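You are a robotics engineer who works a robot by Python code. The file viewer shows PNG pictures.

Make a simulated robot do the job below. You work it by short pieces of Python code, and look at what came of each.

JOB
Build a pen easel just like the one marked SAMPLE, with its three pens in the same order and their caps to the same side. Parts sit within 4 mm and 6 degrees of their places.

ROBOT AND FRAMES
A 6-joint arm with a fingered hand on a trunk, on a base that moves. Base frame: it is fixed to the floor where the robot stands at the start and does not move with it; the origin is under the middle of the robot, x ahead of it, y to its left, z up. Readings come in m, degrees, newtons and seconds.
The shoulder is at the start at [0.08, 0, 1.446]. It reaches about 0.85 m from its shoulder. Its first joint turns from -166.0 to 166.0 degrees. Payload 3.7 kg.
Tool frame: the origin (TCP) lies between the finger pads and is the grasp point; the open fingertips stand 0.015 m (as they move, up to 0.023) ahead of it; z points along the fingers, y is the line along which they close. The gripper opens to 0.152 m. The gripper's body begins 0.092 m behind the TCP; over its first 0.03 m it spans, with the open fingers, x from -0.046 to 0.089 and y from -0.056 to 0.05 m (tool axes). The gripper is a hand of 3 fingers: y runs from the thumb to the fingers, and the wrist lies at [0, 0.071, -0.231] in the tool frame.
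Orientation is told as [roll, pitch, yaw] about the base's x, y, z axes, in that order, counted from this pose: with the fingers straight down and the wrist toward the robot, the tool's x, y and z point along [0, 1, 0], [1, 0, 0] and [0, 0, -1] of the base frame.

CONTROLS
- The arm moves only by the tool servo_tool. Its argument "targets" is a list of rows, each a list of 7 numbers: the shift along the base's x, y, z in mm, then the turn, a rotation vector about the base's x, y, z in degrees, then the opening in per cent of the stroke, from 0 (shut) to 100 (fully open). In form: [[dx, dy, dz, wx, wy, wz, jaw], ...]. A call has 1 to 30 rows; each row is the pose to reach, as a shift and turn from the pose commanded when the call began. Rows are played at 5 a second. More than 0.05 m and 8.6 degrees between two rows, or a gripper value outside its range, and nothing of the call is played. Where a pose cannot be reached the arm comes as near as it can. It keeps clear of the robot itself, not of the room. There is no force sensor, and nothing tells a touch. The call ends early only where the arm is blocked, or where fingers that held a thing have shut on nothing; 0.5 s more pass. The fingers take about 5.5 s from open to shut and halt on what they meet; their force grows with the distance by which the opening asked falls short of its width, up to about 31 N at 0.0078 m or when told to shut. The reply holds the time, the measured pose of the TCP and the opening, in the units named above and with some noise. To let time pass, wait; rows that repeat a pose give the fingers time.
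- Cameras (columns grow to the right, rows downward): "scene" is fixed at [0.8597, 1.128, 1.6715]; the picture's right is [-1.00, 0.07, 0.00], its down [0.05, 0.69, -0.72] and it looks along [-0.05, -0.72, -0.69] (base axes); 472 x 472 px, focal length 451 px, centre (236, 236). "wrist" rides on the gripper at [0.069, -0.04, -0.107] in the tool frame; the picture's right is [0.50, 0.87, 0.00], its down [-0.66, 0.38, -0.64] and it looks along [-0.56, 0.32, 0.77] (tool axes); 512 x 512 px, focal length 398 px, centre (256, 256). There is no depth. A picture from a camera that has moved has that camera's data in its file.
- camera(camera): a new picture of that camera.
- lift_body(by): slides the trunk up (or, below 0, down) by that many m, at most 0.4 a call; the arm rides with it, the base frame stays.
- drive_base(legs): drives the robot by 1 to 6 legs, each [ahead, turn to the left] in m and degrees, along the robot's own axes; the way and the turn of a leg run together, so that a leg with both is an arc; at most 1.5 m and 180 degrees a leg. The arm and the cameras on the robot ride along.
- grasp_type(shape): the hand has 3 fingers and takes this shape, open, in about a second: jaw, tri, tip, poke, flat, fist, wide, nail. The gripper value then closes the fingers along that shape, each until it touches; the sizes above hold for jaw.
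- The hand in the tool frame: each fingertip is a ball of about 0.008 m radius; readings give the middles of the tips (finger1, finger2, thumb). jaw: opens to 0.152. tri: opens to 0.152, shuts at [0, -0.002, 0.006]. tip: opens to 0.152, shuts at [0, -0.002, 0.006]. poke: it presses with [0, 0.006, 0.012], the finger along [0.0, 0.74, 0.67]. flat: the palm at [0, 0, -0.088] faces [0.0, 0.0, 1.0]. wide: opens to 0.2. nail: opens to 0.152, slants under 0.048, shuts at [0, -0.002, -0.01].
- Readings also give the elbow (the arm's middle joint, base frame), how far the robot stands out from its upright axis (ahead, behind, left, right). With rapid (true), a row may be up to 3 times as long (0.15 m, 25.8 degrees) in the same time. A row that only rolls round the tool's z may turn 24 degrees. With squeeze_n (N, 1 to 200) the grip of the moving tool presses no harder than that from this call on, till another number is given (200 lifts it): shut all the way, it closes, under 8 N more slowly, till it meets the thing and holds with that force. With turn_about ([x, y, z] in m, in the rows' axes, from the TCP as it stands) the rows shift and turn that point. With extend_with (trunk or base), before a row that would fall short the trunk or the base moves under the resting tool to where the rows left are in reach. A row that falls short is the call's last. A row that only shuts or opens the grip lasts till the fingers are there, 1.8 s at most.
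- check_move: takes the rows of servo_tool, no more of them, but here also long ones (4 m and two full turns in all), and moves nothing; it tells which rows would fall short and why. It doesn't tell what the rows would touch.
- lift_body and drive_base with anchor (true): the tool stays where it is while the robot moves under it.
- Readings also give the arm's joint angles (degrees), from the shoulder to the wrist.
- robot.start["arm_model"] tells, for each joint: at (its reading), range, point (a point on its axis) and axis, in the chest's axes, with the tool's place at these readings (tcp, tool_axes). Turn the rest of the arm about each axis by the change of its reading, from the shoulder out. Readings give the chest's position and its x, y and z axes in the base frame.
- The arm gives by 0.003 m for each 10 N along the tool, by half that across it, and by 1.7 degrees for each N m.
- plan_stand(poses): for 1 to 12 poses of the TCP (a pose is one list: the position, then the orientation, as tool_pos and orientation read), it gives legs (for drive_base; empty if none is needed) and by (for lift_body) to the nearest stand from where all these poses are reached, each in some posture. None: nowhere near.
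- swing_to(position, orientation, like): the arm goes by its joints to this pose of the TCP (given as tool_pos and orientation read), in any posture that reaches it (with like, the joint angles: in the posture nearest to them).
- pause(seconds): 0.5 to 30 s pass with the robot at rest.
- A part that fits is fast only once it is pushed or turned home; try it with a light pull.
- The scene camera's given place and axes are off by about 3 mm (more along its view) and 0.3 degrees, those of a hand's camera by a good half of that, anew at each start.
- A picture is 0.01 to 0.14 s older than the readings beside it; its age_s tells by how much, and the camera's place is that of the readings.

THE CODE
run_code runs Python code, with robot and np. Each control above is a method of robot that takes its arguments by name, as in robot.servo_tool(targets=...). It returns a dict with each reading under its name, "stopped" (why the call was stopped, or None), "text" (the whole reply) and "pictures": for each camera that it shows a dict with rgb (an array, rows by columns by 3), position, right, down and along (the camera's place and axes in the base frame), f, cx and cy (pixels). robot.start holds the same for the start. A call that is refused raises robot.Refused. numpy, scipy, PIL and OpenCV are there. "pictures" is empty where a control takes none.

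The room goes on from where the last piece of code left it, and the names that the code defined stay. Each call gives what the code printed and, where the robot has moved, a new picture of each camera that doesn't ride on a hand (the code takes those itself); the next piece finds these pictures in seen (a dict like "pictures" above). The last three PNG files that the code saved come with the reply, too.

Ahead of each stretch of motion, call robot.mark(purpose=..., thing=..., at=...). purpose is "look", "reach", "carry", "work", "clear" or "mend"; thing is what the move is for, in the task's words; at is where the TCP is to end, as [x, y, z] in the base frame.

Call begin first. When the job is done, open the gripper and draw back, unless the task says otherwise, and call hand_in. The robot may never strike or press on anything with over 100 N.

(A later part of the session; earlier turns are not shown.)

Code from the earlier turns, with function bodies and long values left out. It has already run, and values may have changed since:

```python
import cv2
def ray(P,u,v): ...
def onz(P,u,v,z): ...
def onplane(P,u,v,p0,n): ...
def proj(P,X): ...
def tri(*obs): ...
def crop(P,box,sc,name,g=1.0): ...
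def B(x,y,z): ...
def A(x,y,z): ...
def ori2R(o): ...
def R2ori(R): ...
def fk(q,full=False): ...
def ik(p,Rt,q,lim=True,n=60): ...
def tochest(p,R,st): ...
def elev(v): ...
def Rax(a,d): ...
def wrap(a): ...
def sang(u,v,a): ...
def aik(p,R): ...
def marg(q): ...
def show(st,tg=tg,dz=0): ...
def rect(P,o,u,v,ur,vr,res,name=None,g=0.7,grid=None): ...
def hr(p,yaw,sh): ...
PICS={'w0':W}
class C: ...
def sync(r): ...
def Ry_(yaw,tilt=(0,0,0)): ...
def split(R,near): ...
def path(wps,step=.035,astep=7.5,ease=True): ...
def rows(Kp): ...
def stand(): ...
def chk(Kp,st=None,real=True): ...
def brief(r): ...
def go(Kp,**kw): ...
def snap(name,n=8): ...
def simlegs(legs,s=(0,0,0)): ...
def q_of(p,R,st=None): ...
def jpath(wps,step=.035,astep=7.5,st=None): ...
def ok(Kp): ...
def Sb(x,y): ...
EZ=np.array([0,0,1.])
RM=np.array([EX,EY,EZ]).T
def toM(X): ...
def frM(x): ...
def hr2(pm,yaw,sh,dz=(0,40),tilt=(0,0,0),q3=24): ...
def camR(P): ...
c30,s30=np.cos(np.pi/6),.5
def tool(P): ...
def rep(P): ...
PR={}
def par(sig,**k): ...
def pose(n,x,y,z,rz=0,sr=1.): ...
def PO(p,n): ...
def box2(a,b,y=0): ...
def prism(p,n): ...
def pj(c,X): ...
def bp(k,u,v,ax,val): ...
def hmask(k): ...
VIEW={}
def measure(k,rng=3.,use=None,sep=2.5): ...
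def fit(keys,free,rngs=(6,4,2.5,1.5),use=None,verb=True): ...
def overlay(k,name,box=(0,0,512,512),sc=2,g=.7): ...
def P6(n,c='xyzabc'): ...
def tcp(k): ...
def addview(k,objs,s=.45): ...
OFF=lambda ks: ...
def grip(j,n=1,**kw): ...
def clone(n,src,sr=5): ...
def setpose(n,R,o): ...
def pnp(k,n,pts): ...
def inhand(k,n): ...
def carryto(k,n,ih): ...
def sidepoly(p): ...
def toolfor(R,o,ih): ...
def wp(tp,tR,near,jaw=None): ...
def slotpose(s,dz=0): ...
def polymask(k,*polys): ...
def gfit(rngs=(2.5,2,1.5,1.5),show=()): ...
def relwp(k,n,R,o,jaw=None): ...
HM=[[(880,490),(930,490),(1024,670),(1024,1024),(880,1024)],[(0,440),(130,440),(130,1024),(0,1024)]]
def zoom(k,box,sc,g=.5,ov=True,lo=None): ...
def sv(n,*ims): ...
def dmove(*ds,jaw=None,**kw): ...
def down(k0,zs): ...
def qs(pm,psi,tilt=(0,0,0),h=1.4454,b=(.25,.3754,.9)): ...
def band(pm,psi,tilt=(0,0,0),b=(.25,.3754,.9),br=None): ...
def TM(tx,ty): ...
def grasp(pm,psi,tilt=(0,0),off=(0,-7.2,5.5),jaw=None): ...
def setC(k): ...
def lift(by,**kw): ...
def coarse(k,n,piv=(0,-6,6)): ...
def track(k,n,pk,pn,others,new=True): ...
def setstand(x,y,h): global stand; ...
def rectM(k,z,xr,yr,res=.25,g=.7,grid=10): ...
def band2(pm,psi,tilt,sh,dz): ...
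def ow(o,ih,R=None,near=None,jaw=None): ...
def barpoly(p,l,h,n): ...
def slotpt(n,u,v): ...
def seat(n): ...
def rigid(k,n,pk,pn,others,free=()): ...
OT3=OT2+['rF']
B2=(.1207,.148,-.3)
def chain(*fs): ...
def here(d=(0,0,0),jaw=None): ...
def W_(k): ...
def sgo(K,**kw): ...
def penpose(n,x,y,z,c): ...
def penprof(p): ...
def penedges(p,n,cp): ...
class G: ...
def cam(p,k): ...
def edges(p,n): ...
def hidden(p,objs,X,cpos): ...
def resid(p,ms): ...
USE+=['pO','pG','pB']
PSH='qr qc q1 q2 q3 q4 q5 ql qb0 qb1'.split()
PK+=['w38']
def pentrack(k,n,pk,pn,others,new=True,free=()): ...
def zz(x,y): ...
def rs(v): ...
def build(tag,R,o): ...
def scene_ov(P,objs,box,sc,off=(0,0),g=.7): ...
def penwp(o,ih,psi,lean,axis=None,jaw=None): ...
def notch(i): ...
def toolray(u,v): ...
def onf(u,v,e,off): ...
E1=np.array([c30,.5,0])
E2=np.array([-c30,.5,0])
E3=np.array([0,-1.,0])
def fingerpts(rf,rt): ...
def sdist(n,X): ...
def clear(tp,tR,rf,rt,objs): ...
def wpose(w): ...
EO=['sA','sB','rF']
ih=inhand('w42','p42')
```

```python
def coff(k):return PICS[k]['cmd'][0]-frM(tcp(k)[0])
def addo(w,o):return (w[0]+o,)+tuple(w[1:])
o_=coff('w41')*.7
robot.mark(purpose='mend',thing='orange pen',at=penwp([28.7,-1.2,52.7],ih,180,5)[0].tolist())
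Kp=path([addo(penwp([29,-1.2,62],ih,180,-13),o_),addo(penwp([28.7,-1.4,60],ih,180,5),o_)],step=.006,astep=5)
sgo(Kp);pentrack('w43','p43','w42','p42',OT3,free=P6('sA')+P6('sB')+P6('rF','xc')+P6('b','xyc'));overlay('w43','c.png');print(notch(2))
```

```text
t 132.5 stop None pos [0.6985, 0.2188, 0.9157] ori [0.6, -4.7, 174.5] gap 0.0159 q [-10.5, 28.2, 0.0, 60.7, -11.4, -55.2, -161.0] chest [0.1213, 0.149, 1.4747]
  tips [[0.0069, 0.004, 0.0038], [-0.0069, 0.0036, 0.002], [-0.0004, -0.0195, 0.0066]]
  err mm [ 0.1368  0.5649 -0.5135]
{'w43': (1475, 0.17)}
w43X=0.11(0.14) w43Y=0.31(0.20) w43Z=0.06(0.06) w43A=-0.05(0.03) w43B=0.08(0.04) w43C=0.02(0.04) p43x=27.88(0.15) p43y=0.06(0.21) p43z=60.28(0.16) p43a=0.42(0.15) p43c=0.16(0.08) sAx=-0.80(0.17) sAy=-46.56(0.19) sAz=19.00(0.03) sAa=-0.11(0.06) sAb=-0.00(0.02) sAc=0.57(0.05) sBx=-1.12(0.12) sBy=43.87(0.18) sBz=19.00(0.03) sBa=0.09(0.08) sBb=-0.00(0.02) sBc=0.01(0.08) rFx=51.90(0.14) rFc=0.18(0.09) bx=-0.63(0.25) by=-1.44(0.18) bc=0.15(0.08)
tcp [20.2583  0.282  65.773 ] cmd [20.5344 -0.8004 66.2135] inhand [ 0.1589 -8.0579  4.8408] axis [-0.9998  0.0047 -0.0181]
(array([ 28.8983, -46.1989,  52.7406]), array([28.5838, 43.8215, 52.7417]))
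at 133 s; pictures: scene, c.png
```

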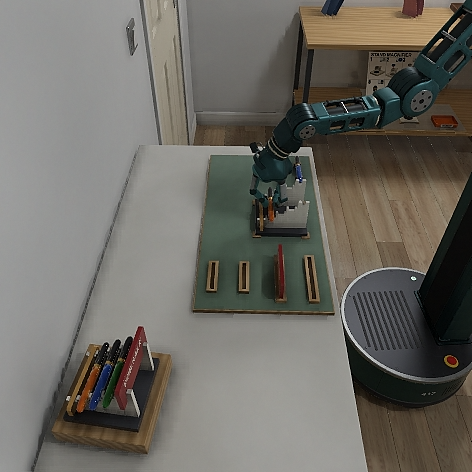

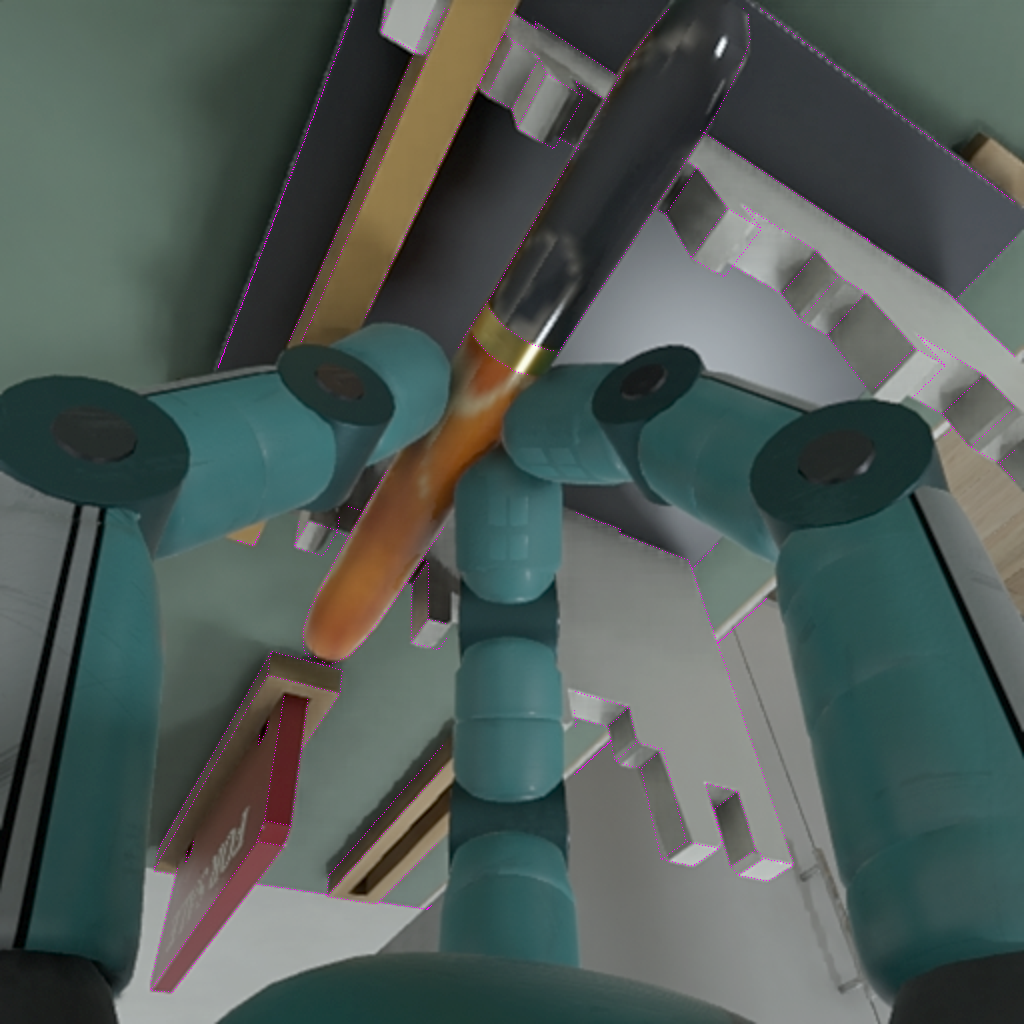

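```python
a_,b_=notch(2);d=(a_+b_)/2-PO(PR,'p43')[1];print(d)
robot.mark(purpose='carry',thing='orange pen',at=(C.p+RM@d/1000).tolist())
dmove((d[0],d[1]-.1,-1),(d[0],d[1]-.1,-4.5),(d[0],d[1]-.1,d[2]-.4))
pentrack('w44','p44','w43','p43',OT3);overlay('w44','c.png')
```

```text
[ 0.8574 -1.2498 -7.5371]
t 133.4 stop None pos [0.7005, 0.2177, 0.9084] ori [0.6, -4.7, 174.5] gap 0.0159 q [-10.2, 28.6, 0.0, 58.2, -11.5, -53.2, -160.8] chest [0.1213, 0.1489, 1.4748]
  tips [[0.0069, 0.004, 0.0038], [-0.0069, 0.0036, 0.002], [-0.0004, -0.0195, 0.0066]]
  err mm [1.4128 0.8906 0.1236]
{'w44': (1494, 0.19)}
w44X=-0.64(0.02) w44Y=0.28(0.01) w44Z=0.69(0.04) w44A=-0.02(0.02) w44B=0.01(0.03) w44C=-0.01(0.01) p44x=28.67(0.06) p44y=-1.43(0.08) p44z=53.71(0.16) p44a=0.59(0.15) p44c=0.23(0.07)
tcp [21.0302 -1.198  59.2149] cmd [21.3918 -2.1502 58.2764] inhand [ 0.1765 -8.075   4.8563] axis [-0.9998  0.0055 -0.0206]
at 133 s; pictures: scene, c.png
```

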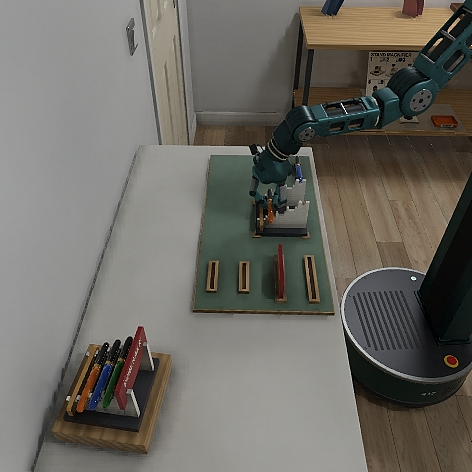

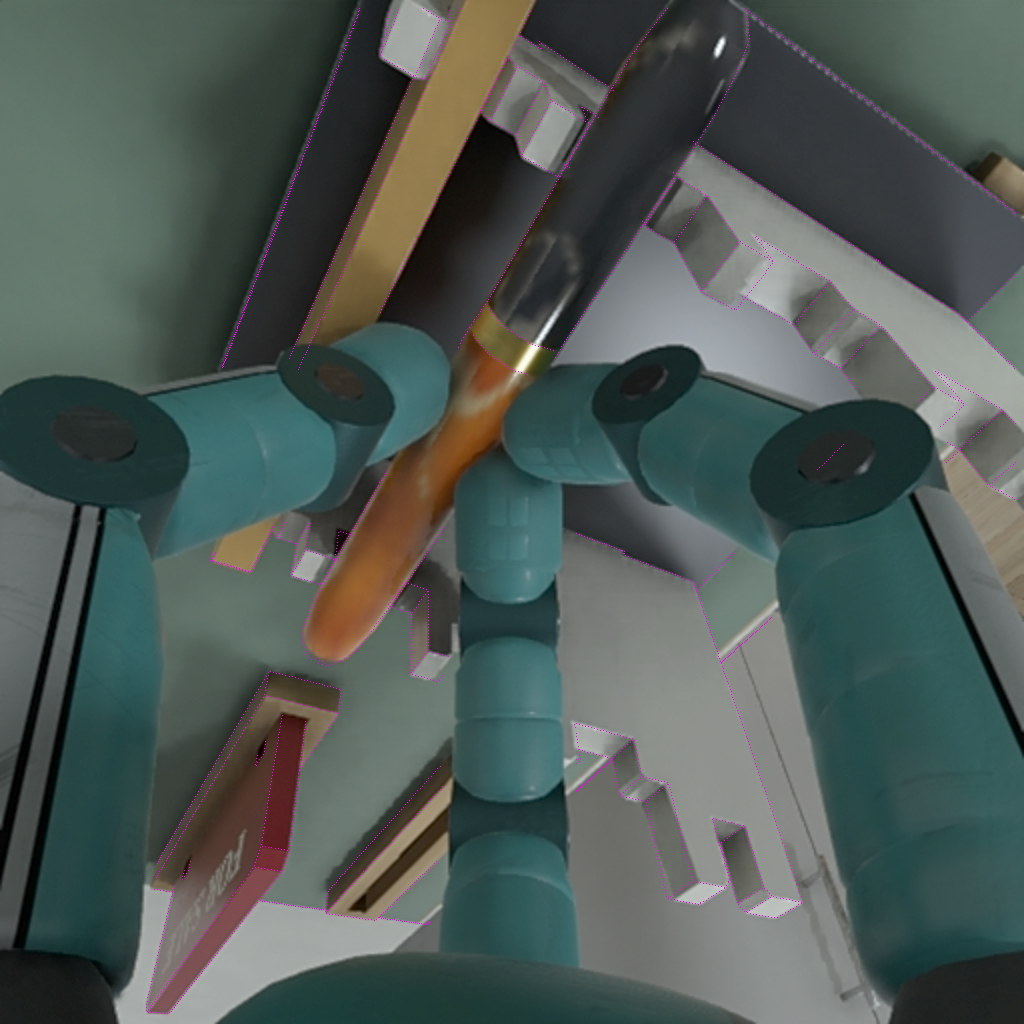

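```python
robot.mark(purpose='clear',thing='orange pen',at=frM([26,-2,95]).tolist())
dmove((0,0,-.9,0),(0,0,-.9,15))
pentrack('w45','pOF','w44','p44',OT3,free=P6('sB'));overlay('w45','c.png')
EO=['sA','sB','rF','pOF']
for lean in(-20,-15,-10,-5):
    g_=grasp([2.8,-1.2,68.7],0.2,(0,lean),(0,-8,4.8));p_=wpose(g_)
    print(lean,band(p_[0],0,(0,lean,0),b=B2),clear(*p_,8,19.5,EO),clear(*p_,19.4,21,EO))
for lean in(-15,-12,-9,-6):
    p_=wpose(grasp([-64.9,-216,18.7],0.2,(0,lean),(0,-7,5)));print('blue',lean,band(p_[0],0,(0,lean,0),b=B2))
    p_=wpose(grasp([-4.7,-216,18.7],0.2,(0,lean),(0,-7,5)));print('green',lean,band(p_[0],0,(0,lean,0),b=B2))
```

```text
t 134.7 stop None pos [0.6986, 0.217, 0.9083] ori [0.6, -4.7, 174.4] gap 0.0233 q [-10.3, 28.5, 0.0, 58.2, -11.6, -53.0, -160.7] chest [0.1216, 0.1488, 1.4747]
  tips [[0.0181, 0.0106, 0.0056], [-0.0176, 0.0102, 0.0063], [-0.0004, -0.0209, 0.0072]]
  err mm [-0.4872  0.1906  0.9236]
{'w45': (1424, 0.18)}
w45X=0.04(0.02) w45Y=0.18(0.02) w45Z=-0.13(0.05) w45A=-0.09(0.02) w45B=0.05(0.03) w45C=0.02(0.01) pOFx=28.67(0.07) pOFy=-1.71(0.10) pOFz=52.41(0.18) pOFa=-0.37(0.14) pOFc=0.32(0.07) sBx=-1.03(0.06) sBy=43.69(0.09) sBz=19.00(0.03) sBa=0.13(0.08) sBb=-0.00(0.02) sBc=-0.16(0.07)
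tcp [20.8381 -1.346  57.4189] cmd [21.3918 -2.1502 57.3764] inhand [ 0.3122 -8.2185  4.3453] axis [-1.      0.0053 -0.0033]
-20 1.446-1.538 q7   12 {'sA': 18.2, 'sB': 17.8, 'rF': 35.1, 'pOF': 9.4} {'sA': 13.4, 'sB': 13.0, 'rF': 32.4, 'pOF': 8.4}
-15 1.450-1.510 q7   12 {'sA': 17.4, 'sB': 17.0, 'rF': 34.3, 'pOF': 8.4} {'sA': 12.6, 'sB': 12.2, 'rF': 31.1, 'pOF': 6.9}
-10 1.442-1.474 q7   12 {'sA': 16.7, 'sB': 16.3, 'rF': 33.5, 'pOF': 7.5} {'sA': 11.9, 'sB': 11.5, 'rF': 29.9, 'pOF': 5.4}
-5 1.422-1.434 q7   12 {'sA': 15.9, 'sB': 15.5, 'rF': 32.9, 'pOF': 6.6} {'sA': 11.3, 'sB': 10.9, 'rF': 28.7, 'pOF': 3.9}
blue -15 1.450-1.546 q7  -10
green -15 1.410-1.478 q7  -10
blue -12 1.454-1.530 q7  -10
green -12 1.410-1.458 q7  -10
blue -9 1.458-1.514 q7  -10
green -9 1.406-1.438 q7  -10
blue -6 1.454-1.498 q7  -10
green -6 1.398-1.414 q7  -10
at 135 s; pictures: scene, c.png
```

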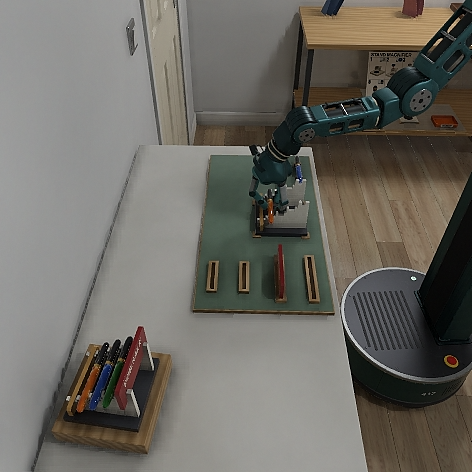

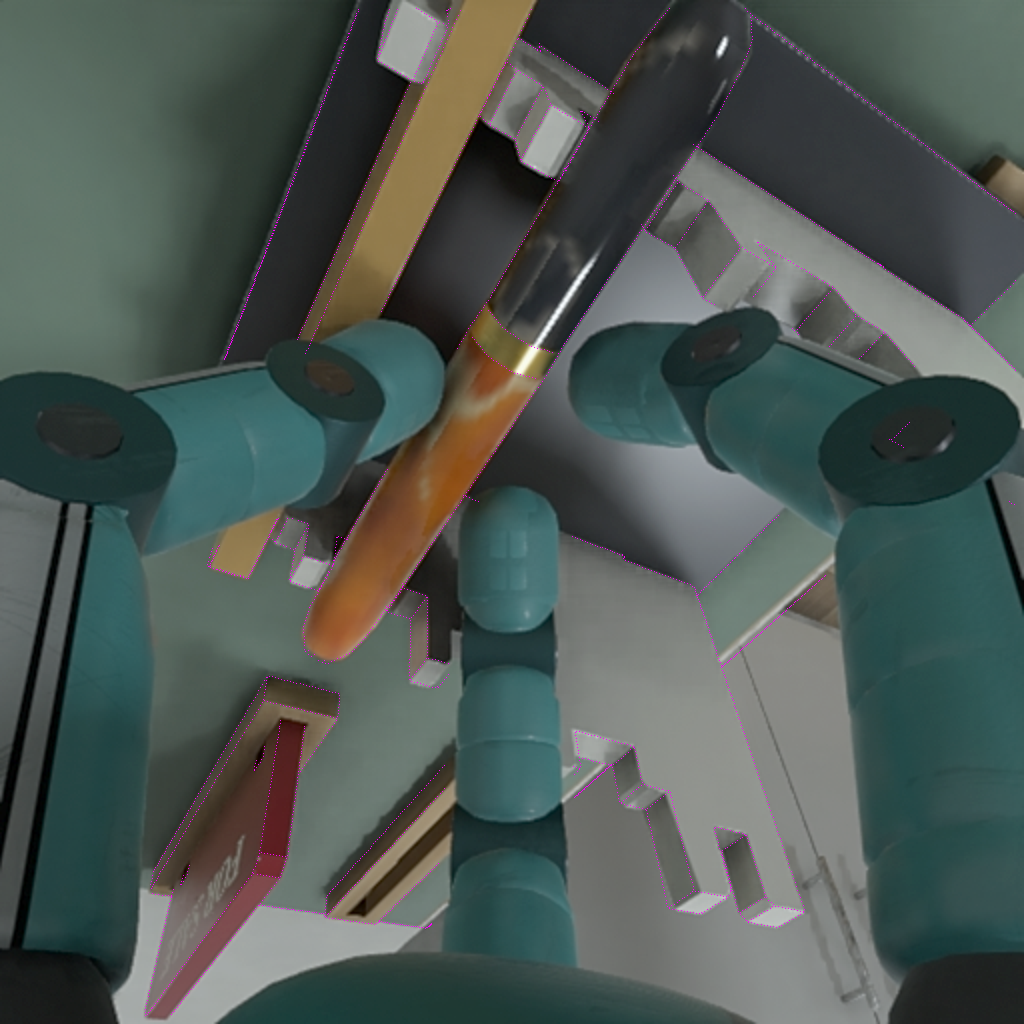

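```python
def audit(Kp,objs,rf=None,held=None,h=None):
    worst=(99,99)
    for k in Kp:
        tp,tR=wpose((k[:3],k[3],k[4:6]));r=8+.76*k[6];q=q_of(k[:3],RM@tR,None if h is None else [*B2,h])
        c=clear(tp,tR,r,max(r,19.5),objs)
        if held is not None:
            X=held[0]@tR.T+tp
            for n in objs:c['held-'+n]=round(float(sdist(n,X).min()-held[1]),1)
        n=min(c,key=c.get);m=None if q is None else round(float(marg(q)),1)
        print(tp.round(0),round(k[3]),k[4:6].round(0),'marg',m,'q3',None if q is None else round(q[3]),n,c[n]);worst=(min(worst[0],-9 if m is None else m),min(worst[1],c[n]))
    return worst
K1,K2=chain(lambda:path([W_(here((2.5,0,1.5),16)),W_(here((7,0,32),20)),(frM([42,-70,118]),140,None,24),(frM([10,-160,104]),82,TM(6,-3),24)],step=.025,astep=8),
 lambda:path([grasp([-36,-210,55],20,(4,-9),(0,-7,5),24),grasp([-62,-216,35],0.15,(0,-9),(0,-7,5),24),grasp([-65.3,-216,23],0.15,(0,-9),(0,-7,5),24)],step=.015,astep=8))
K1=np.vstack([here((2.5,0,1.5),16),K1])
print(audit(K1,EO+['pG','pB']),audit(K2,EO+['pG','pB']))
```

```text
[24. -2. 59.] 174 [-0.  5.] marg 11.2 q3 57 sA -1.2
[26. -2. 67.] 174 [-0.  5.] marg 10.7 q3 59 pOF 2.1
[29. -2. 91.] 174 [-0.  5.] marg 9.5 q3 64 sA 17.1
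[ 33. -16. 105.] 168 [-0.  4.] marg 15.4 q3 68 sA 23.4
[ 36. -31. 111.] 160 [-0.  3.] marg 22.2 q3 69 sA 26.9
[ 39. -46. 115.] 153 [-0.  2.] marg 28.9 q3 70 sA 31.1
[ 41. -60. 117.] 145 [-0.  1.] marg 35.6 q3 70 sA 37.2
[ 42. -74. 118.] 138 [ 0. -0.] marg 42.3 q3 69 sA 43.4
[ 42. -86. 118.] 130 [ 0. -1.] marg 41.0 q3 69 sA 47.0
[ 41. -99. 118.] 123 [ 1. -1.] marg 38.2 q3 68 pOF 49.5
[  38. -111.  117.] 115 [ 1. -2.] marg 35.2 q3 67 pOF 53.0
[  34. -123.  116.] 108 [ 2. -3.] marg 32.0 q3 67 pOF 57.9
[  28. -134.  114.] 101 [ 3. -3.] marg 28.7 q3 67 pOF 63.8
[  22. -145.  111.] 93 [ 4. -3.] marg 25.5 q3 66 pOF 70.6
[  14. -155.  107.] 86 [ 5. -4.] marg 22.3 q3 65 pG 67.4
[  10. -160.  104.] 82 [ 6. -4.] marg 20.8 q3 65 pG 63.4
[  10. -163.  103.] 78 [ 6. -4.] marg 19.6 q3 64 pG 61.6
[   8. -170.   99.] 71 [ 6. -5.] marg 17.3 q3 62 pG 57.5
[   5. -176.   96.] 64 [ 5. -6.] marg 15.0 q3 60 pG 53.2
[   2. -182.   91.] 56 [ 5. -7.] marg 12.8 q3 59 pG 48.9
[  -3. -188.   87.] 49 [ 5. -8.] marg 10.7 q3 57 pG 45.1
[  -8. -193.   82.] 41 [ 5. -8.] marg 8.8 q3 56 pG 42.2
[ -14. -198.   76.] 34 [ 4. -9.] marg 7.1 q3 55 pG 40.5
[ -20. -202.   71.] 26 [ 4. -9.] marg 5.7 q3 53 pB 32.7
[ -26. -206.   65.] 19 [ 3. -9.] marg 4.4 q3 52 pB 23.7
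[ -33. -209.   59.] 12 [ 3. -9.] marg 3.4 q3 51 pB 15.6
[ -41. -212.   54.] 4 [ 1. -9.] marg 2.1 q3 52 pB 9.8
[ -51. -215.   47.] -3 [-0. -9.] marg 1.2 q3 53 pB 6.1
[ -58. -216.   36.] -5 [-1. -9.] marg 2.9 q3 52 pB 4.0
[ -59. -216.   29.] -5 [-1. -9.] marg 4.5 q3 50 pB 4.2
(9.5, -1.2) (1.2, 4.0)
at 135 s; pictures: none, as the robot has not moved
```

```python
K1[0,6]=15;K1[1,6]=15
robot.mark(purpose='reach',thing='blue pen',at=K2[-1,:3].tolist())
sgo(K1);snap('w46');sgo(K2);snap('w47')
OT4=OT3+['pOF'];USE+=['pOF']
for k in('w46','w47'):addview(k,OT4+['pG','pB']);polymask(k,*HM);fit([k],OFF([k]),(6,4,3,2),USE,verb=False)
PK+=['w46','w47']
fit(PK,PSH+P6('pO','xyz')+P6('pG','xyz')+P6('pB','xyz')+OFF(['w0','w36','w37','w38','w46','w47']),(3,2,2,1.5),USE)
print(tcp('w47')[0],toM(C.p),inhand('w47','pB')[1]);overlay('w47','c.png')
```

```text
t 138.4 stop None pos [0.6729, 0.0609, 0.953] ori [-2.9, -5.9, 82.1] gap 0.0347 q [4.2, 30.6, 0.0, 64.8, -34.2, -94.0, -88.5] chest [0.1211, 0.1487, 1.4747]
  tips [[0.0236, 0.0126, 0.0068], [-0.0226, 0.0125, 0.0061], [0.0004, -0.0255, 0.0052]]
  err mm [ 0.2814  0.1218 -1.    ]
t 141.6 stop None pos [0.5972, 0.013, 0.8775] ori [-0.4, -8.8, -5.0] gap 0.0347 q [17.1, 29.9, 0.0, 49.8, -7.1, -110.1, -13.1] chest [0.1214, 0.1488, 1.4747]
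  tips [[0.0236, 0.0126, 0.0068], [-0.0226, 0.0125, 0.0061], [0.0004, -0.0255, 0.0052]]
  err mm [-1.2031  1.3163 -1.5335]
{'w0': (149, 0.32), 'w1': (995, 0.31), 'w8': (671, 0.2), 'w18': (703, 0.62), 'w36': (267, 0.18), 'w37': (216, 0.22), 'w38': (517, 0.2), 'w46': (387, 0.22), 'w47': (533, 0.26)}
qr=7.13(0.01) qc=6.77(0.02) q1=6.69(0.03) q2=6.64(0.04) q3=5.96(0.04) q4=5.14(0.07) q5=2.97(0.10) ql=68.37(0.11) qb0=-19.33(0.09) qb1=-14.17(0.09) pOx=55.50(0.11) pOy=-215.96(0.14) pOz=18.12(0.16) pGx=-4.54(0.07) pGy=-215.92(0.12) pGz=18.40(0.14) pBx=-64.61(0.11) pBy=-215.93(0.13) pBz=18.26(0.26) w0X=-0.34(0.19) w0Y=-0.07(0.23) w0Z=0.29(0.28) w0A=-0.01(0.06) w0B=-0.03(0.06) w0C=0.02(0.05) w36X=-1.12(0.14) w36Y=0.29(0.14) w36Z=-0.17(0.22) w36A=-0.00(0.04) w36B=0.04(0.05) w36C=-0.01(0.03) w37X=1.76(0.16) w37Y=0.62(0.18) w37Z=-0.08(0.27) w37A=0.02(0.06) w37B=-0.07(0.06) w37C=0.05(0.05) w38X=1.23(0.08) w38Y=0.58(0.08) w38Z=0.47(0.13) w38A=-0.00(0.05) w38B=-0.01(0.06) w38C=-0.00(0.03) w46X=-0.27(0.11) w46Y=0.83(0.11) w46Z=0.60(0.17) w46A=0.03(0.05) w46B=-0.01(0.05) w46C=0.06(0.03) w47X=1.57(0.10) w47Y=0.84(0.09) w47Z=0.45(0.17) w47A=-0.10(0.05) w47B=0.01(0.06) w47C=0.14(0.03)
[ -59.3289 -214.2212   28.246 ] [ -59.1684 -215.9817   29.0335] [-1.6119 -6.7717  9.0534]
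at 142 s; pictures: scene, c.png
```

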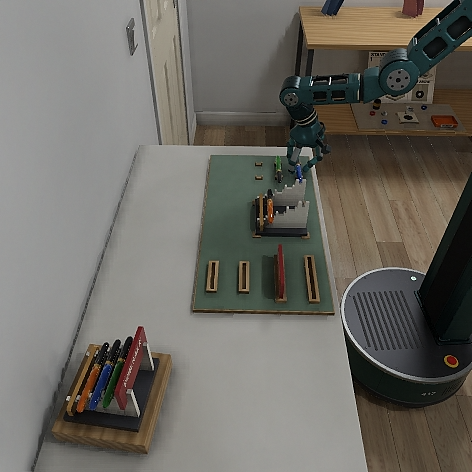

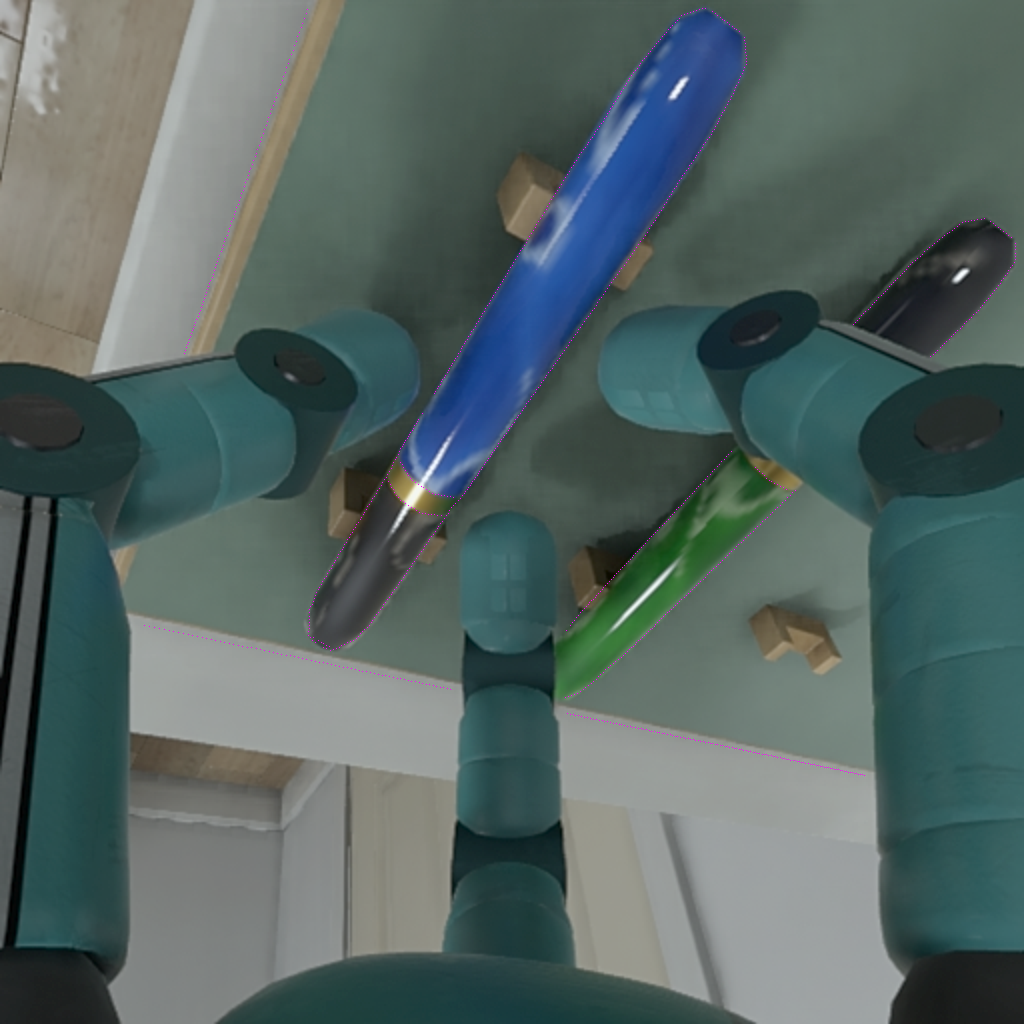

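```python
dmove((1.0,-1.6,-3.7,20),(1.0,-1.6,-3.7,0),squeeze_n=10)
pentrack('w48','p48','w47','pB',OT4+['pG']);overlay('w48','c.png')
ih=inhand('w48','p48');OFFP=(0,-8,4.8)
HELD=(np.array([[x,-8,4.8] for x in np.linspace(-62,62,50)]),7)
gp=lambda p,l:grasp(p,0.2,(0,l),OFFP)
Kp=path([W_(here((0,0,12))),gp([-30,-208,52],-11),gp([12,-150,92],-17),gp([18,-60,98],-19),gp([10,-8,93],-18),gp([2.8,-1.8,84],-16)],step=.02,astep=5)
print(audit(Kp,EO+['pG'],held=HELD))
```

```text
t 143.9 stop None pos [0.6002, 0.0115, 0.8746] ori [-0.3, -8.9, -5.0] gap 0.0142 q [17.3, 30.7, 0.0, 47.7, -7.1, -108.6, -13.2] chest [0.1218, 0.1488, 1.4747]
  tips [[0.0073, 0.0037, 0.0048], [-0.0062, 0.0039, 0.0052], [0.0004, -0.0207, 0.006]]
  err mm [ 0.9549  1.5048 -0.7335]
{'w48': (446, 0.27)}
w48X=0.54(0.30) w48Y=0.85(0.08) w48Z=0.64(0.30) w48A=-0.04(0.05) w48B=-0.01(0.06) w48C=0.05(0.05) p48x=-64.74(0.30) p48y=-216.55(0.10) p48z=18.48(0.31) p48a=0.13(0.23) p48c=0.08(0.12)
tcp [ -56.7629 -215.7403   24.8995] cmd [ -58.1684 -217.5817   25.3335] inhand [-0.7165 -8.8915  5.0951] axis [ 1.      0.0075 -0.0058]
[ -58. -218.   35.] -5 [-1. -9.] marg 3.1 q3 52 pG 34.2
[ -46. -215.   48.] -5 [ -1. -10.] marg 1.7 q3 52 pG 29.1
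[ -28. -210.   55.] -5 [ -1. -11.] marg 3.2 q3 49 pG 22.2
[ -13. -202.   66.] -5 [ -1. -12.] marg 3.0 q3 49 pG 28.4
[  -2. -190.   77.] -5 [ -1. -13.] marg 1.9 q3 51 pG 36.4
[   8. -177.   88.] -5 [ -1. -15.] marg 0.9 q3 54 pG 44.2
[  15. -160.   96.] -5 [ -2. -16.] marg 0.1 q3 56 held-pOF 40.1
[  20. -142.  100.] -5 [ -2. -17.] marg -0.1 q3 57 held-sA 30.6
[  23. -122.  102.] -5 [ -2. -18.] marg -0.0 q3 58 held-sA 20.3
[  24. -102.  104.] -5 [ -2. -18.] marg 0.1 q3 59 held-sA 20.0
[ 25. -83. 105.] -5 [ -2. -19.] marg 0.3 q3 59 held-sA 21.0
[ 24. -63. 105.] -5 [ -2. -19.] marg 0.6 q3 59 sA 11.7
[ 22. -43. 105.] -5 [ -2. -19.] marg 0.9 q3 58 sA 6.8
[ 19. -24. 103.] -5 [ -2. -19.] marg 1.5 q3 57 sA 13.4
[15. -6. 98.] -5 [ -2. -18.] marg 2.6 q3 54 held-sB 12.1
[ 9. -2. 91.] -5 [ -2. -16.] marg 3.4 q3 51 held-sB 5.6
(-0.1, 5.6)
at 144 s; pictures: scene, c.png
```

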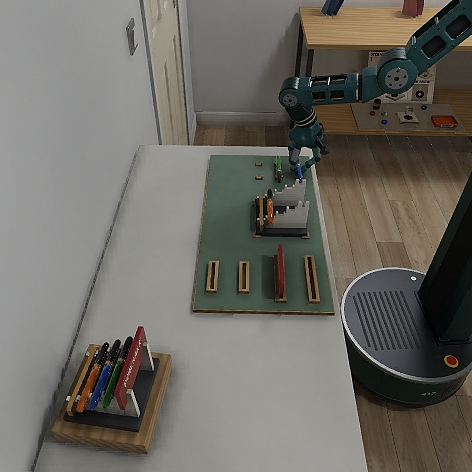

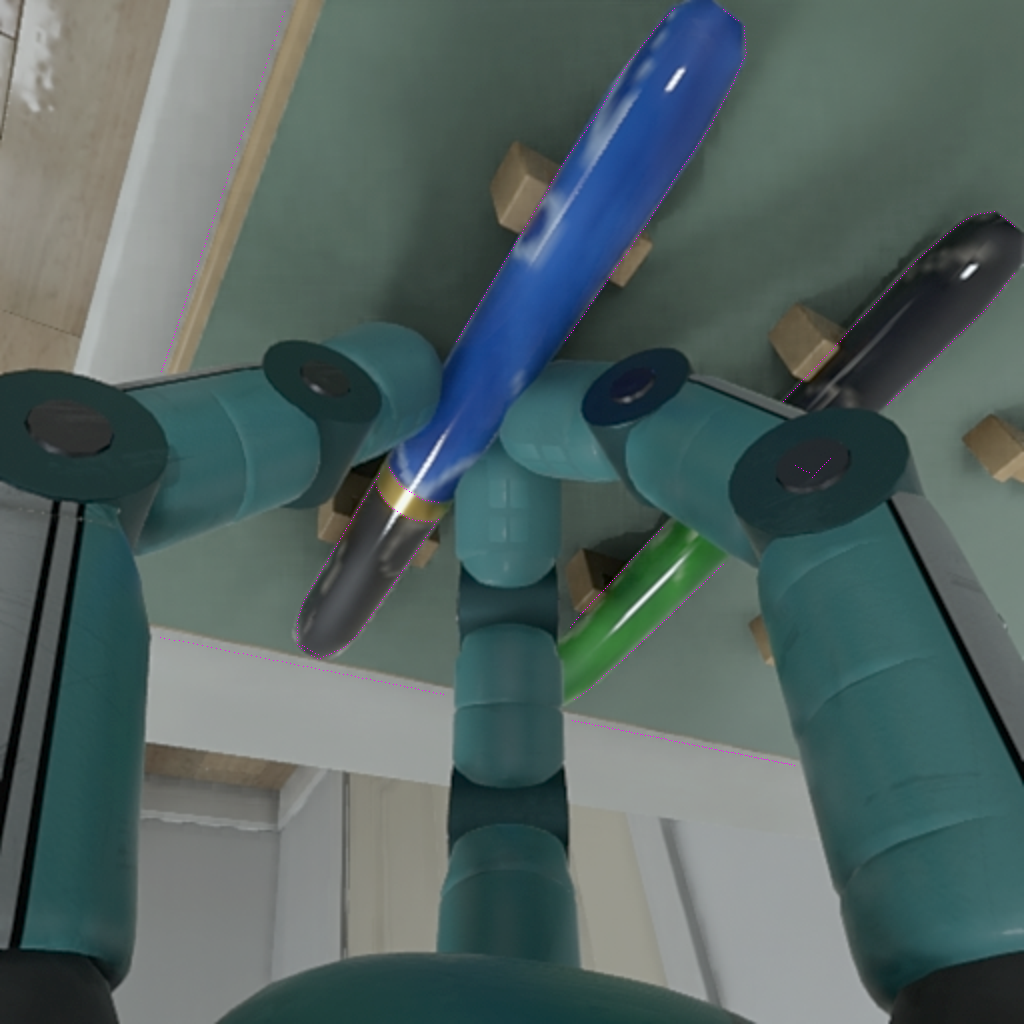

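```python
robot.mark(purpose='carry',thing='blue pen',at=gp([2.8,-1.2,68.7],-16)[0].tolist())
dmove((-.5,0,3),(-.5,0,8),(0,0,13))
pentrack('w49','p49','w48','p48',OT4+['pG'])
ih=inhand('w49','p49');OFFP=ih[1]
Kp=path([gp([-28,-208,51],-11),gp([24,-150,86],-17),gp([31,-55,95],-19),gp([18,-12,93],-18),gp([2.4,-2.8,84],-16)],step=.022,astep=5)
wv=audit(Kp,EO+['pG'],held=HELD);print(wv)
if abs(ih[1][2]-5)<2 and wv[0]>.8 and wv[1]>4:
    sgo(Kp);pentrack('w50','p50','w49','p49',OT4,free=P6('sA')+P6('sB')+P6('rF','xc')+P6('pOF','xyzac'));overlay('w50','c.png');print(notch(1))
else:overlay('w49','c.png')
```

```text
t 144.9 stop None pos [0.5981, 0.0102, 0.8876] ori [-0.3, -8.7, -5.0] gap 0.0135 q [17.4, 29.6, 0.0, 52.6, -7.4, -112.5, -13.8] chest [0.1213, 0.1488, 1.4747]
  tips [[0.0056, 0.0044, 0.0059], [-0.0062, 0.0039, 0.0052], [-0.0007, -0.0216, 0.0057]]
  err mm [-1.1451  0.2048 -0.7335]
{'w49': (443, 0.27)}
w49X=0.32(0.27) w49Y=-0.06(0.11) w49Z=0.38(0.30) w49A=-0.02(0.05) w49B=-0.00(0.06) w49C=0.02(0.05) p49x=-67.39(0.28) p49y=-217.74(0.13) p49z=31.19(0.32) p49a=-0.26(0.23) p49c=0.40(0.12)
tcp [ -59.1921 -216.8475   38.0856] cmd [ -58.1684 -217.5817   38.3335] inhand [-0.78   -9.1789  5.5442] axis [1.     0.0031 0.0017]
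[ -49. -216.   43.] -5 [-1. -9.] marg 2.7 q3 51 pG 29.1
[ -31. -211.   52.] -5 [ -1. -10.] marg 3.6 q3 48 pG 21.0
[ -14. -204.   62.] -5 [ -1. -11.] marg 4.3 q3 46 pG 24.3
[   1. -193.   72.] -5 [ -1. -13.] marg 4.5 q3 46 pG 30.4
[  14. -180.   81.] -5 [ -1. -15.] marg 4.4 q3 47 pG 37.6
[  25. -164.   89.] -5 [ -2. -16.] marg 4.3 q3 48 held-pOF 35.3
[  32. -145.   95.] -5 [ -2. -17.] marg 4.1 q3 50 held-pOF 26.0
[  36. -124.   98.] -5 [ -2. -18.] marg 3.9 q3 51 held-sA 21.0
[  38. -104.  101.] -5 [ -2. -18.] marg 3.9 q3 51 held-sA 21.4
[ 39. -83. 102.] -5 [ -2. -19.] marg 4.0 q3 51 held-sA 23.4
[ 38. -62. 103.] -5 [ -2. -19.] marg 4.2 q3 51 sA 16.4
[ 36. -41. 103.] -5 [ -2. -19.] marg 4.4 q3 51 sA 12.6
[ 30. -21. 102.] -5 [ -2. -18.] marg 4.2 q3 51 sA 18.5
[18. -5. 97.] -5 [ -2. -17.] marg 3.6 q3 51 held-sB 13.7
[10. -2. 92.] -5 [ -2. -16.] marg 3.3 q3 51 held-sB 6.1
(2.7, 6.1)
t 148.5 stop None pos [0.6871, 0.2185, 0.9407] ori [-0.1, -15.8, -5.3] gap 0.0135 q [-8.7, 37.4, 0.0, 50.4, 5.8, -111.3, 14.6] chest [0.1213, 0.1488, 1.4747]
  tips [[0.0056, 0.0044, 0.0059], [-0.0062, 0.0039, 0.0052], [-0.0007, -0.0216, 0.0057]]
  err mm [-0.3574  0.4078 -1.1587]
{'w50': (837, 0.18)}
w50X=0.26(0.07) w50Y=0.40(0.09) w50Z=-0.03(0.09) w50A=-0.02(0.05) w50B=-0.05(0.04) w50C=0.02(0.05) p50x=0.72(0.11) p50y=-0.85(0.16) p50z=84.01(0.17) p50a=-1.16(0.22) p50c=-0.33(0.12) sAx=-1.83(0.08) sAy=-45.72(0.25) sAz=19.00(0.03) sAa=0.46(0.22) sAb=-0.00(0.02) sAc=1.27(0.26) sBx=-1.96(0.11) sBy=43.67(0.14) sBz=19.00(0.03) sBa=-0.04(0.14) sBb=0.01(0.02) sBc=0.02(0.10) rFx=50.54(0.17) rFc=0.28(0.19) pOFx=29.77(2.42) pOFy=-3.00(0.12) pOFz=49.55(3.26) pOFa=0.47(2.39) pOFc=0.15(1.34)
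tcp [ 8.7754 -1.4234 90.4913] cmd [ 9.6925 -1.9879 91.8587] inhand [ 0.6096 -9.5122  4.0312] axis [0.9998 0.0052 0.0214]
(array([  1.926 , -46.0303,  68.4381]), array([ 1.8082, 43.7116, 68.4421]))
at 149 s; pictures: scene, c.png
```

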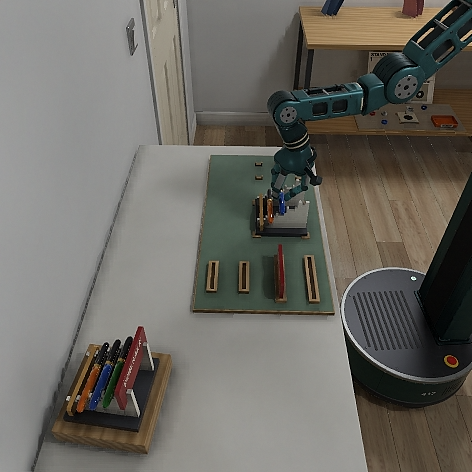

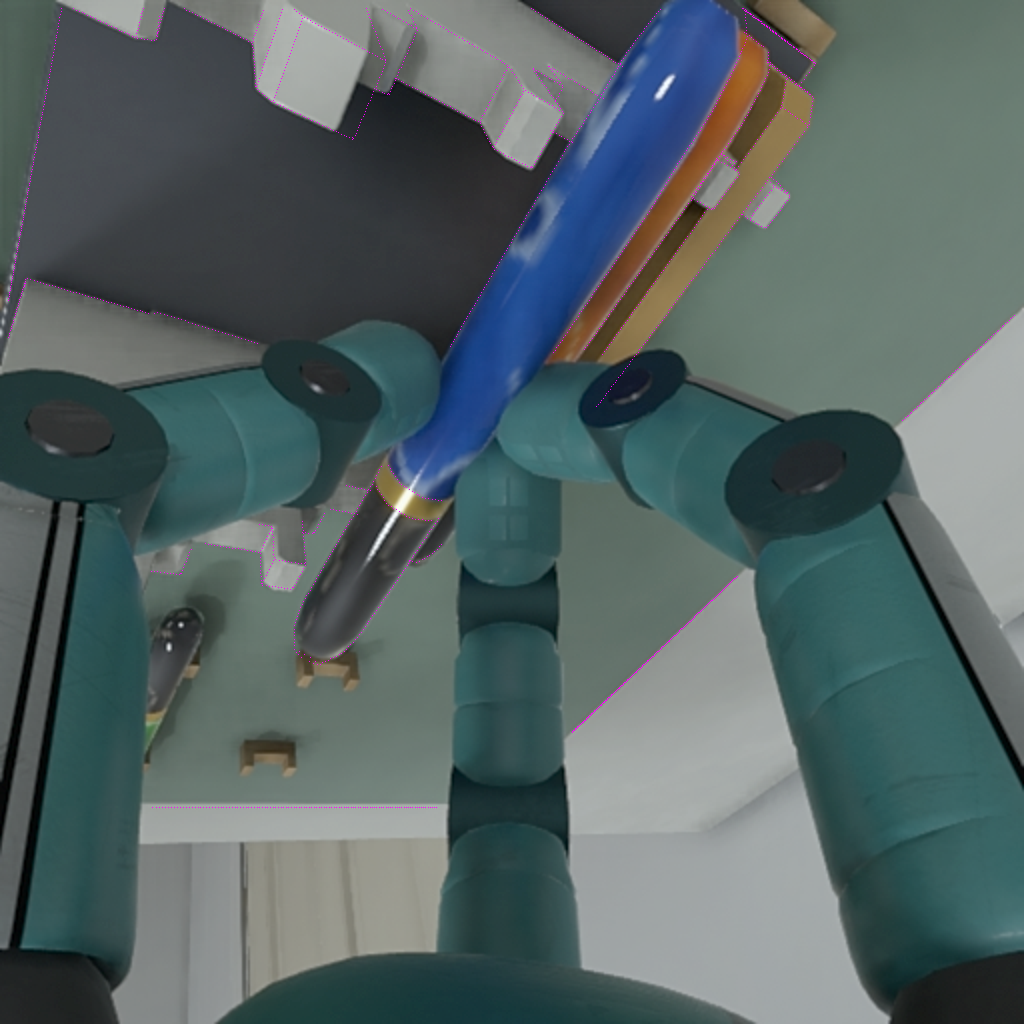

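```python
PR.update(pOFx=27.8,pOFy=-1.7,pOFz=52.5,pOFa=0,pOFc=.2)
dmove((1.1,.2,-2),(1.1,.2,-6),(1.1,.2,-10),(1.1,.2,-13),(1.1,.2,-15))
pentrack('w51','p51','w50','p50',OT4);overlay('w51','c.png')
```

```text
t 150.0 stop None pos [0.6887, 0.2192, 0.9268] ori [-0.1, -15.9, -5.2] gap 0.0135 q [-8.7, 38.7, 0.0, 44.9, 5.6, -107.1, 14.0] chest [0.1212, 0.1489, 1.4747]
  tips [[0.0056, 0.0044, 0.0059], [-0.0062, 0.0039, 0.0052], [-0.0007, -0.0216, 0.0057]]
  err mm [ 0.1285  1.0141 -0.0587]
{'w51': (854, 0.24)}
w51X=-0.97(0.02) w51Y=-0.36(0.03) w51Z=0.39(0.04) w51A=0.03(0.02) w51B=0.04(0.02) w51C=-0.02(0.02) p51x=2.54(0.07) p51y=-1.79(0.07) p51z=69.10(0.12) p51a=0.95(0.28) p51c=0.89(0.15)
tcp [10.0066 -1.1702 76.5502] cmd [10.7925 -1.7879 76.8587] inhand [-0.5783 -9.2232  5.123 ] axis [ 0.9998 -0.0066 -0.0175]
at 150 s; pictures: scene, c.png
```

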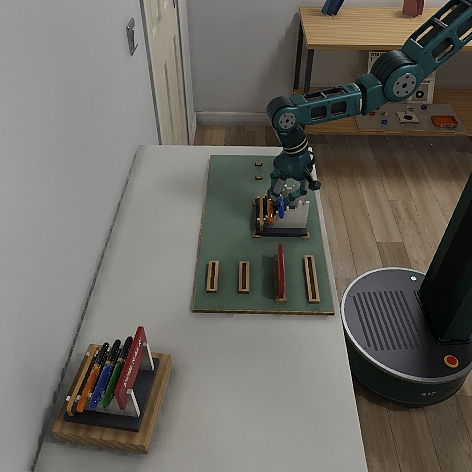

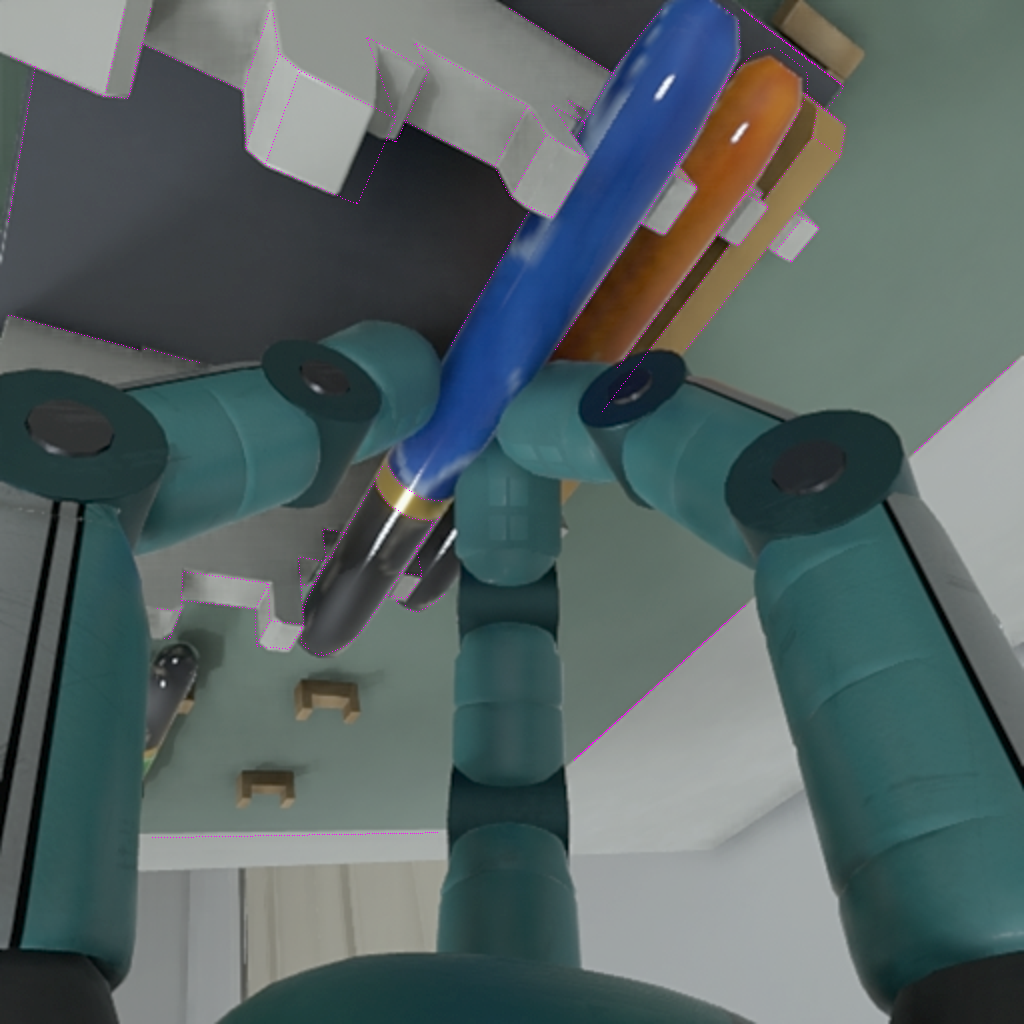

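```python
robot.mark(purpose='clear',thing='blue pen',at=frM([10,-2,100]).tolist())
dmove((-.3,0,-.6,0),(-.3,0,-.6,23))
pentrack('w52','pBF','w51','p51',OT4);EO+=['pBF'];OT5=OT4+['pBF'];USE+=['pBF']
Kp=path([W_(here((-2,0,8))),(frM([13,-2,101]),-5.3,TM(0,-16)),(frM([46,-25,110]),-5.3,TM(0,-17)),(frM([46,-95,110]),-5.3,TM(0,-15)),grasp([-5.8,-217.5,18.4+3+50],.0,(0,-9),(0,-7.2,5),24)],step=.022,astep=5)
wv=audit(Kp,EO+['pG']);print(wv);overlay('w52','c.png')
```

```text
t 151.1 stop None pos [0.6888, 0.2192, 0.9266] ori [-0.1, -15.9, -5.2] gap 0.0358 q [-8.7, 38.7, 0.0, 44.8, 5.6, -107.0, 14.0] chest [0.1212, 0.1489, 1.4747]
  tips [[0.0231, 0.013, 0.0062], [-0.0233, 0.0131, 0.0065], [0.0006, -0.0268, 0.0061]]
  err mm [0.5271 0.9854 0.3413]
{'w52': (923, 0.24)}
w52X=-1.05(0.02) w52Y=-0.37(0.03) w52Z=0.37(0.04) w52A=0.07(0.02) w52B=-0.01(0.02) w52C=-0.01(0.02) pBFx=3.11(0.08) pBFy=-1.71(0.09) pBFz=67.45(0.13) pBFa=0.93(0.33) pBFc=0.76(0.17)
tcp [10.0177 -1.1738 76.331 ] cmd [10.4925 -1.7879 76.2587] inhand [-0.5029 -9.0813  6.65  ] axis [ 0.9999 -0.0047 -0.016 ]
[ 9. -2. 87.] -5 [ -2. -16.] marg 4.4 q3 50 pBF 3.8
[ 18.  -3. 104.] -5 [ -2. -16.] marg 2.1 q3 51 pBF 10.4
[ 36. -13. 109.] -5 [ -2. -17.] marg 5.0 q3 44 pBF 15.4
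[ 46. -30. 110.] -5 [ -2. -17.] marg 6.6 q3 41 pBF 21.4
[ 47. -52. 110.] -5 [ -2. -16.] marg 5.8 q3 42 sA 21.4
[ 47. -73. 110.] -5 [ -2. -16.] marg 5.2 q3 41 pBF 23.1
[ 46. -94. 110.] -5 [ -1. -15.] marg 4.7 q3 41 pBF 32.7
[  44. -115.  109.] -5 [ -1. -14.] marg 4.4 q3 40 pBF 47.1
[  39. -135.  106.] -5 [ -1. -13.] marg 4.3 q3 39 pOF 60.3
[  33. -155.  101.] -5 [ -1. -12.] marg 4.4 q3 38 pG 58.2
[  25. -174.   95.] -5 [ -1. -11.] marg 4.7 q3 37 pG 51.6
[  16. -192.   89.] -5 [ -1. -11.] marg 5.3 q3 36 pG 45.2
[   6. -209.   81.] -5 [-1. -9.] marg 6.0 q3 35 pG 40.1
[   1. -218.   77.] -6 [-1. -9.] marg 6.5 q3 34 pG 38.4
(2.1, 3.8)
at 151 s; pictures: scene, c.png
```

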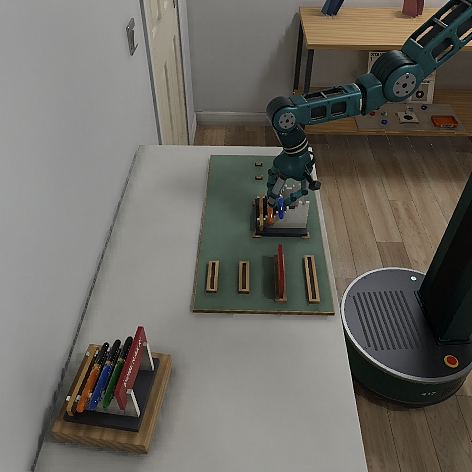

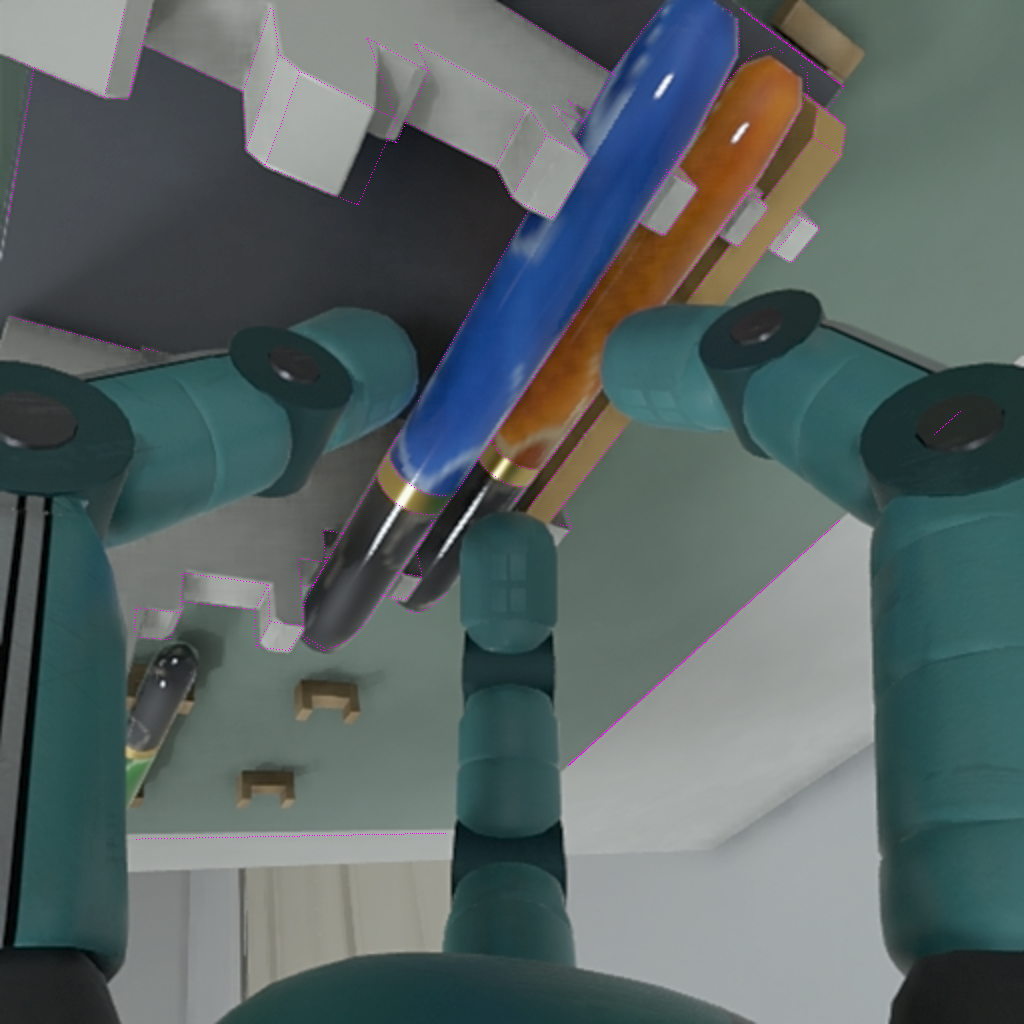

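```python
PR.update(pBFx=2.3,pBFz=68.3,pBFa=0,pBFc=.2)
robot.mark(purpose='reach',thing='green pen',at=(Kp[-1,:3]-[0,0,.053]).tolist())
sgo(Kp);snap('w53');addview('w53',OT5+['pG']);polymask('w53',*HM);fit(['w53'],OFF(['w53']),(6,4,3,2),USE);print(tcp('w53')[0],toM(C.p))
if np.abs(tcp('w53')[0]-toM(C.p)).max()<2.6:
    lift(-.05);snap('w54');addview('w54',OT5+['pG']);polymask('w54',*HM);fit(['w54'],OFF(['w54']),(6,4,3,2),USE)
    print(tcp('w54')[0],toM(C.p),inhand('w54','pG')[1]);overlay('w54','c.png')
```

```text
t 154.3 stop None pos [0.6583, 0.0048, 0.9265] ori [0.2, -8.8, -5.2] gap 0.0348 q [16.1, 44.5, 0.0, 32.7, -6.0, -107.8, -11.8] chest [0.121, 0.1488, 1.4748]
  tips [[0.0231, 0.013, 0.0062], [-0.0233, 0.0131, 0.0065], [0.0006, -0.0268, 0.0061]]
  err mm [ 0.6197  0.3494 -0.9648]
{'w53': (193, 0.29)}
w53X=0.15(0.12) w53Y=1.71(0.13) w53Z=-0.92(0.32) w53A=0.01(0.06) w53B=-0.00(0.06) w53C=0.02(0.04)
[   0.9594 -215.3405   76.1151] [   0.5292 -217.5      77.4648]
t 155.5 stop None pos [0.6578, 0.006, 0.8776] ori [0.1, -8.9, -5.1] gap 0.0348 q [16.0, 44.4, 0.0, 32.9, -6.1, -107.9, -11.7] chest [0.1205, 0.1464, 1.4265]
  tips [[0.0231, 0.013, 0.0062], [-0.0233, 0.0131, 0.0065], [0.0006, -0.0268, 0.0061]]
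  err mm [0.1197 1.5494 0.1352] [-0.787, 0.053]
{'w54': (338, 0.23)}
w54X=0.58(0.06) w54Y=0.85(0.06) w54Z=-0.28(0.12) w54A=0.02(0.05) w54B=-0.00(0.06) w54C=-0.06(0.03)
[   0.9015 -215.535    27.2577] [   0.5292 -217.5      27.4648] [-0.3742 -6.7497  7.9105]
at 156 s; pictures: scene, c.png
```

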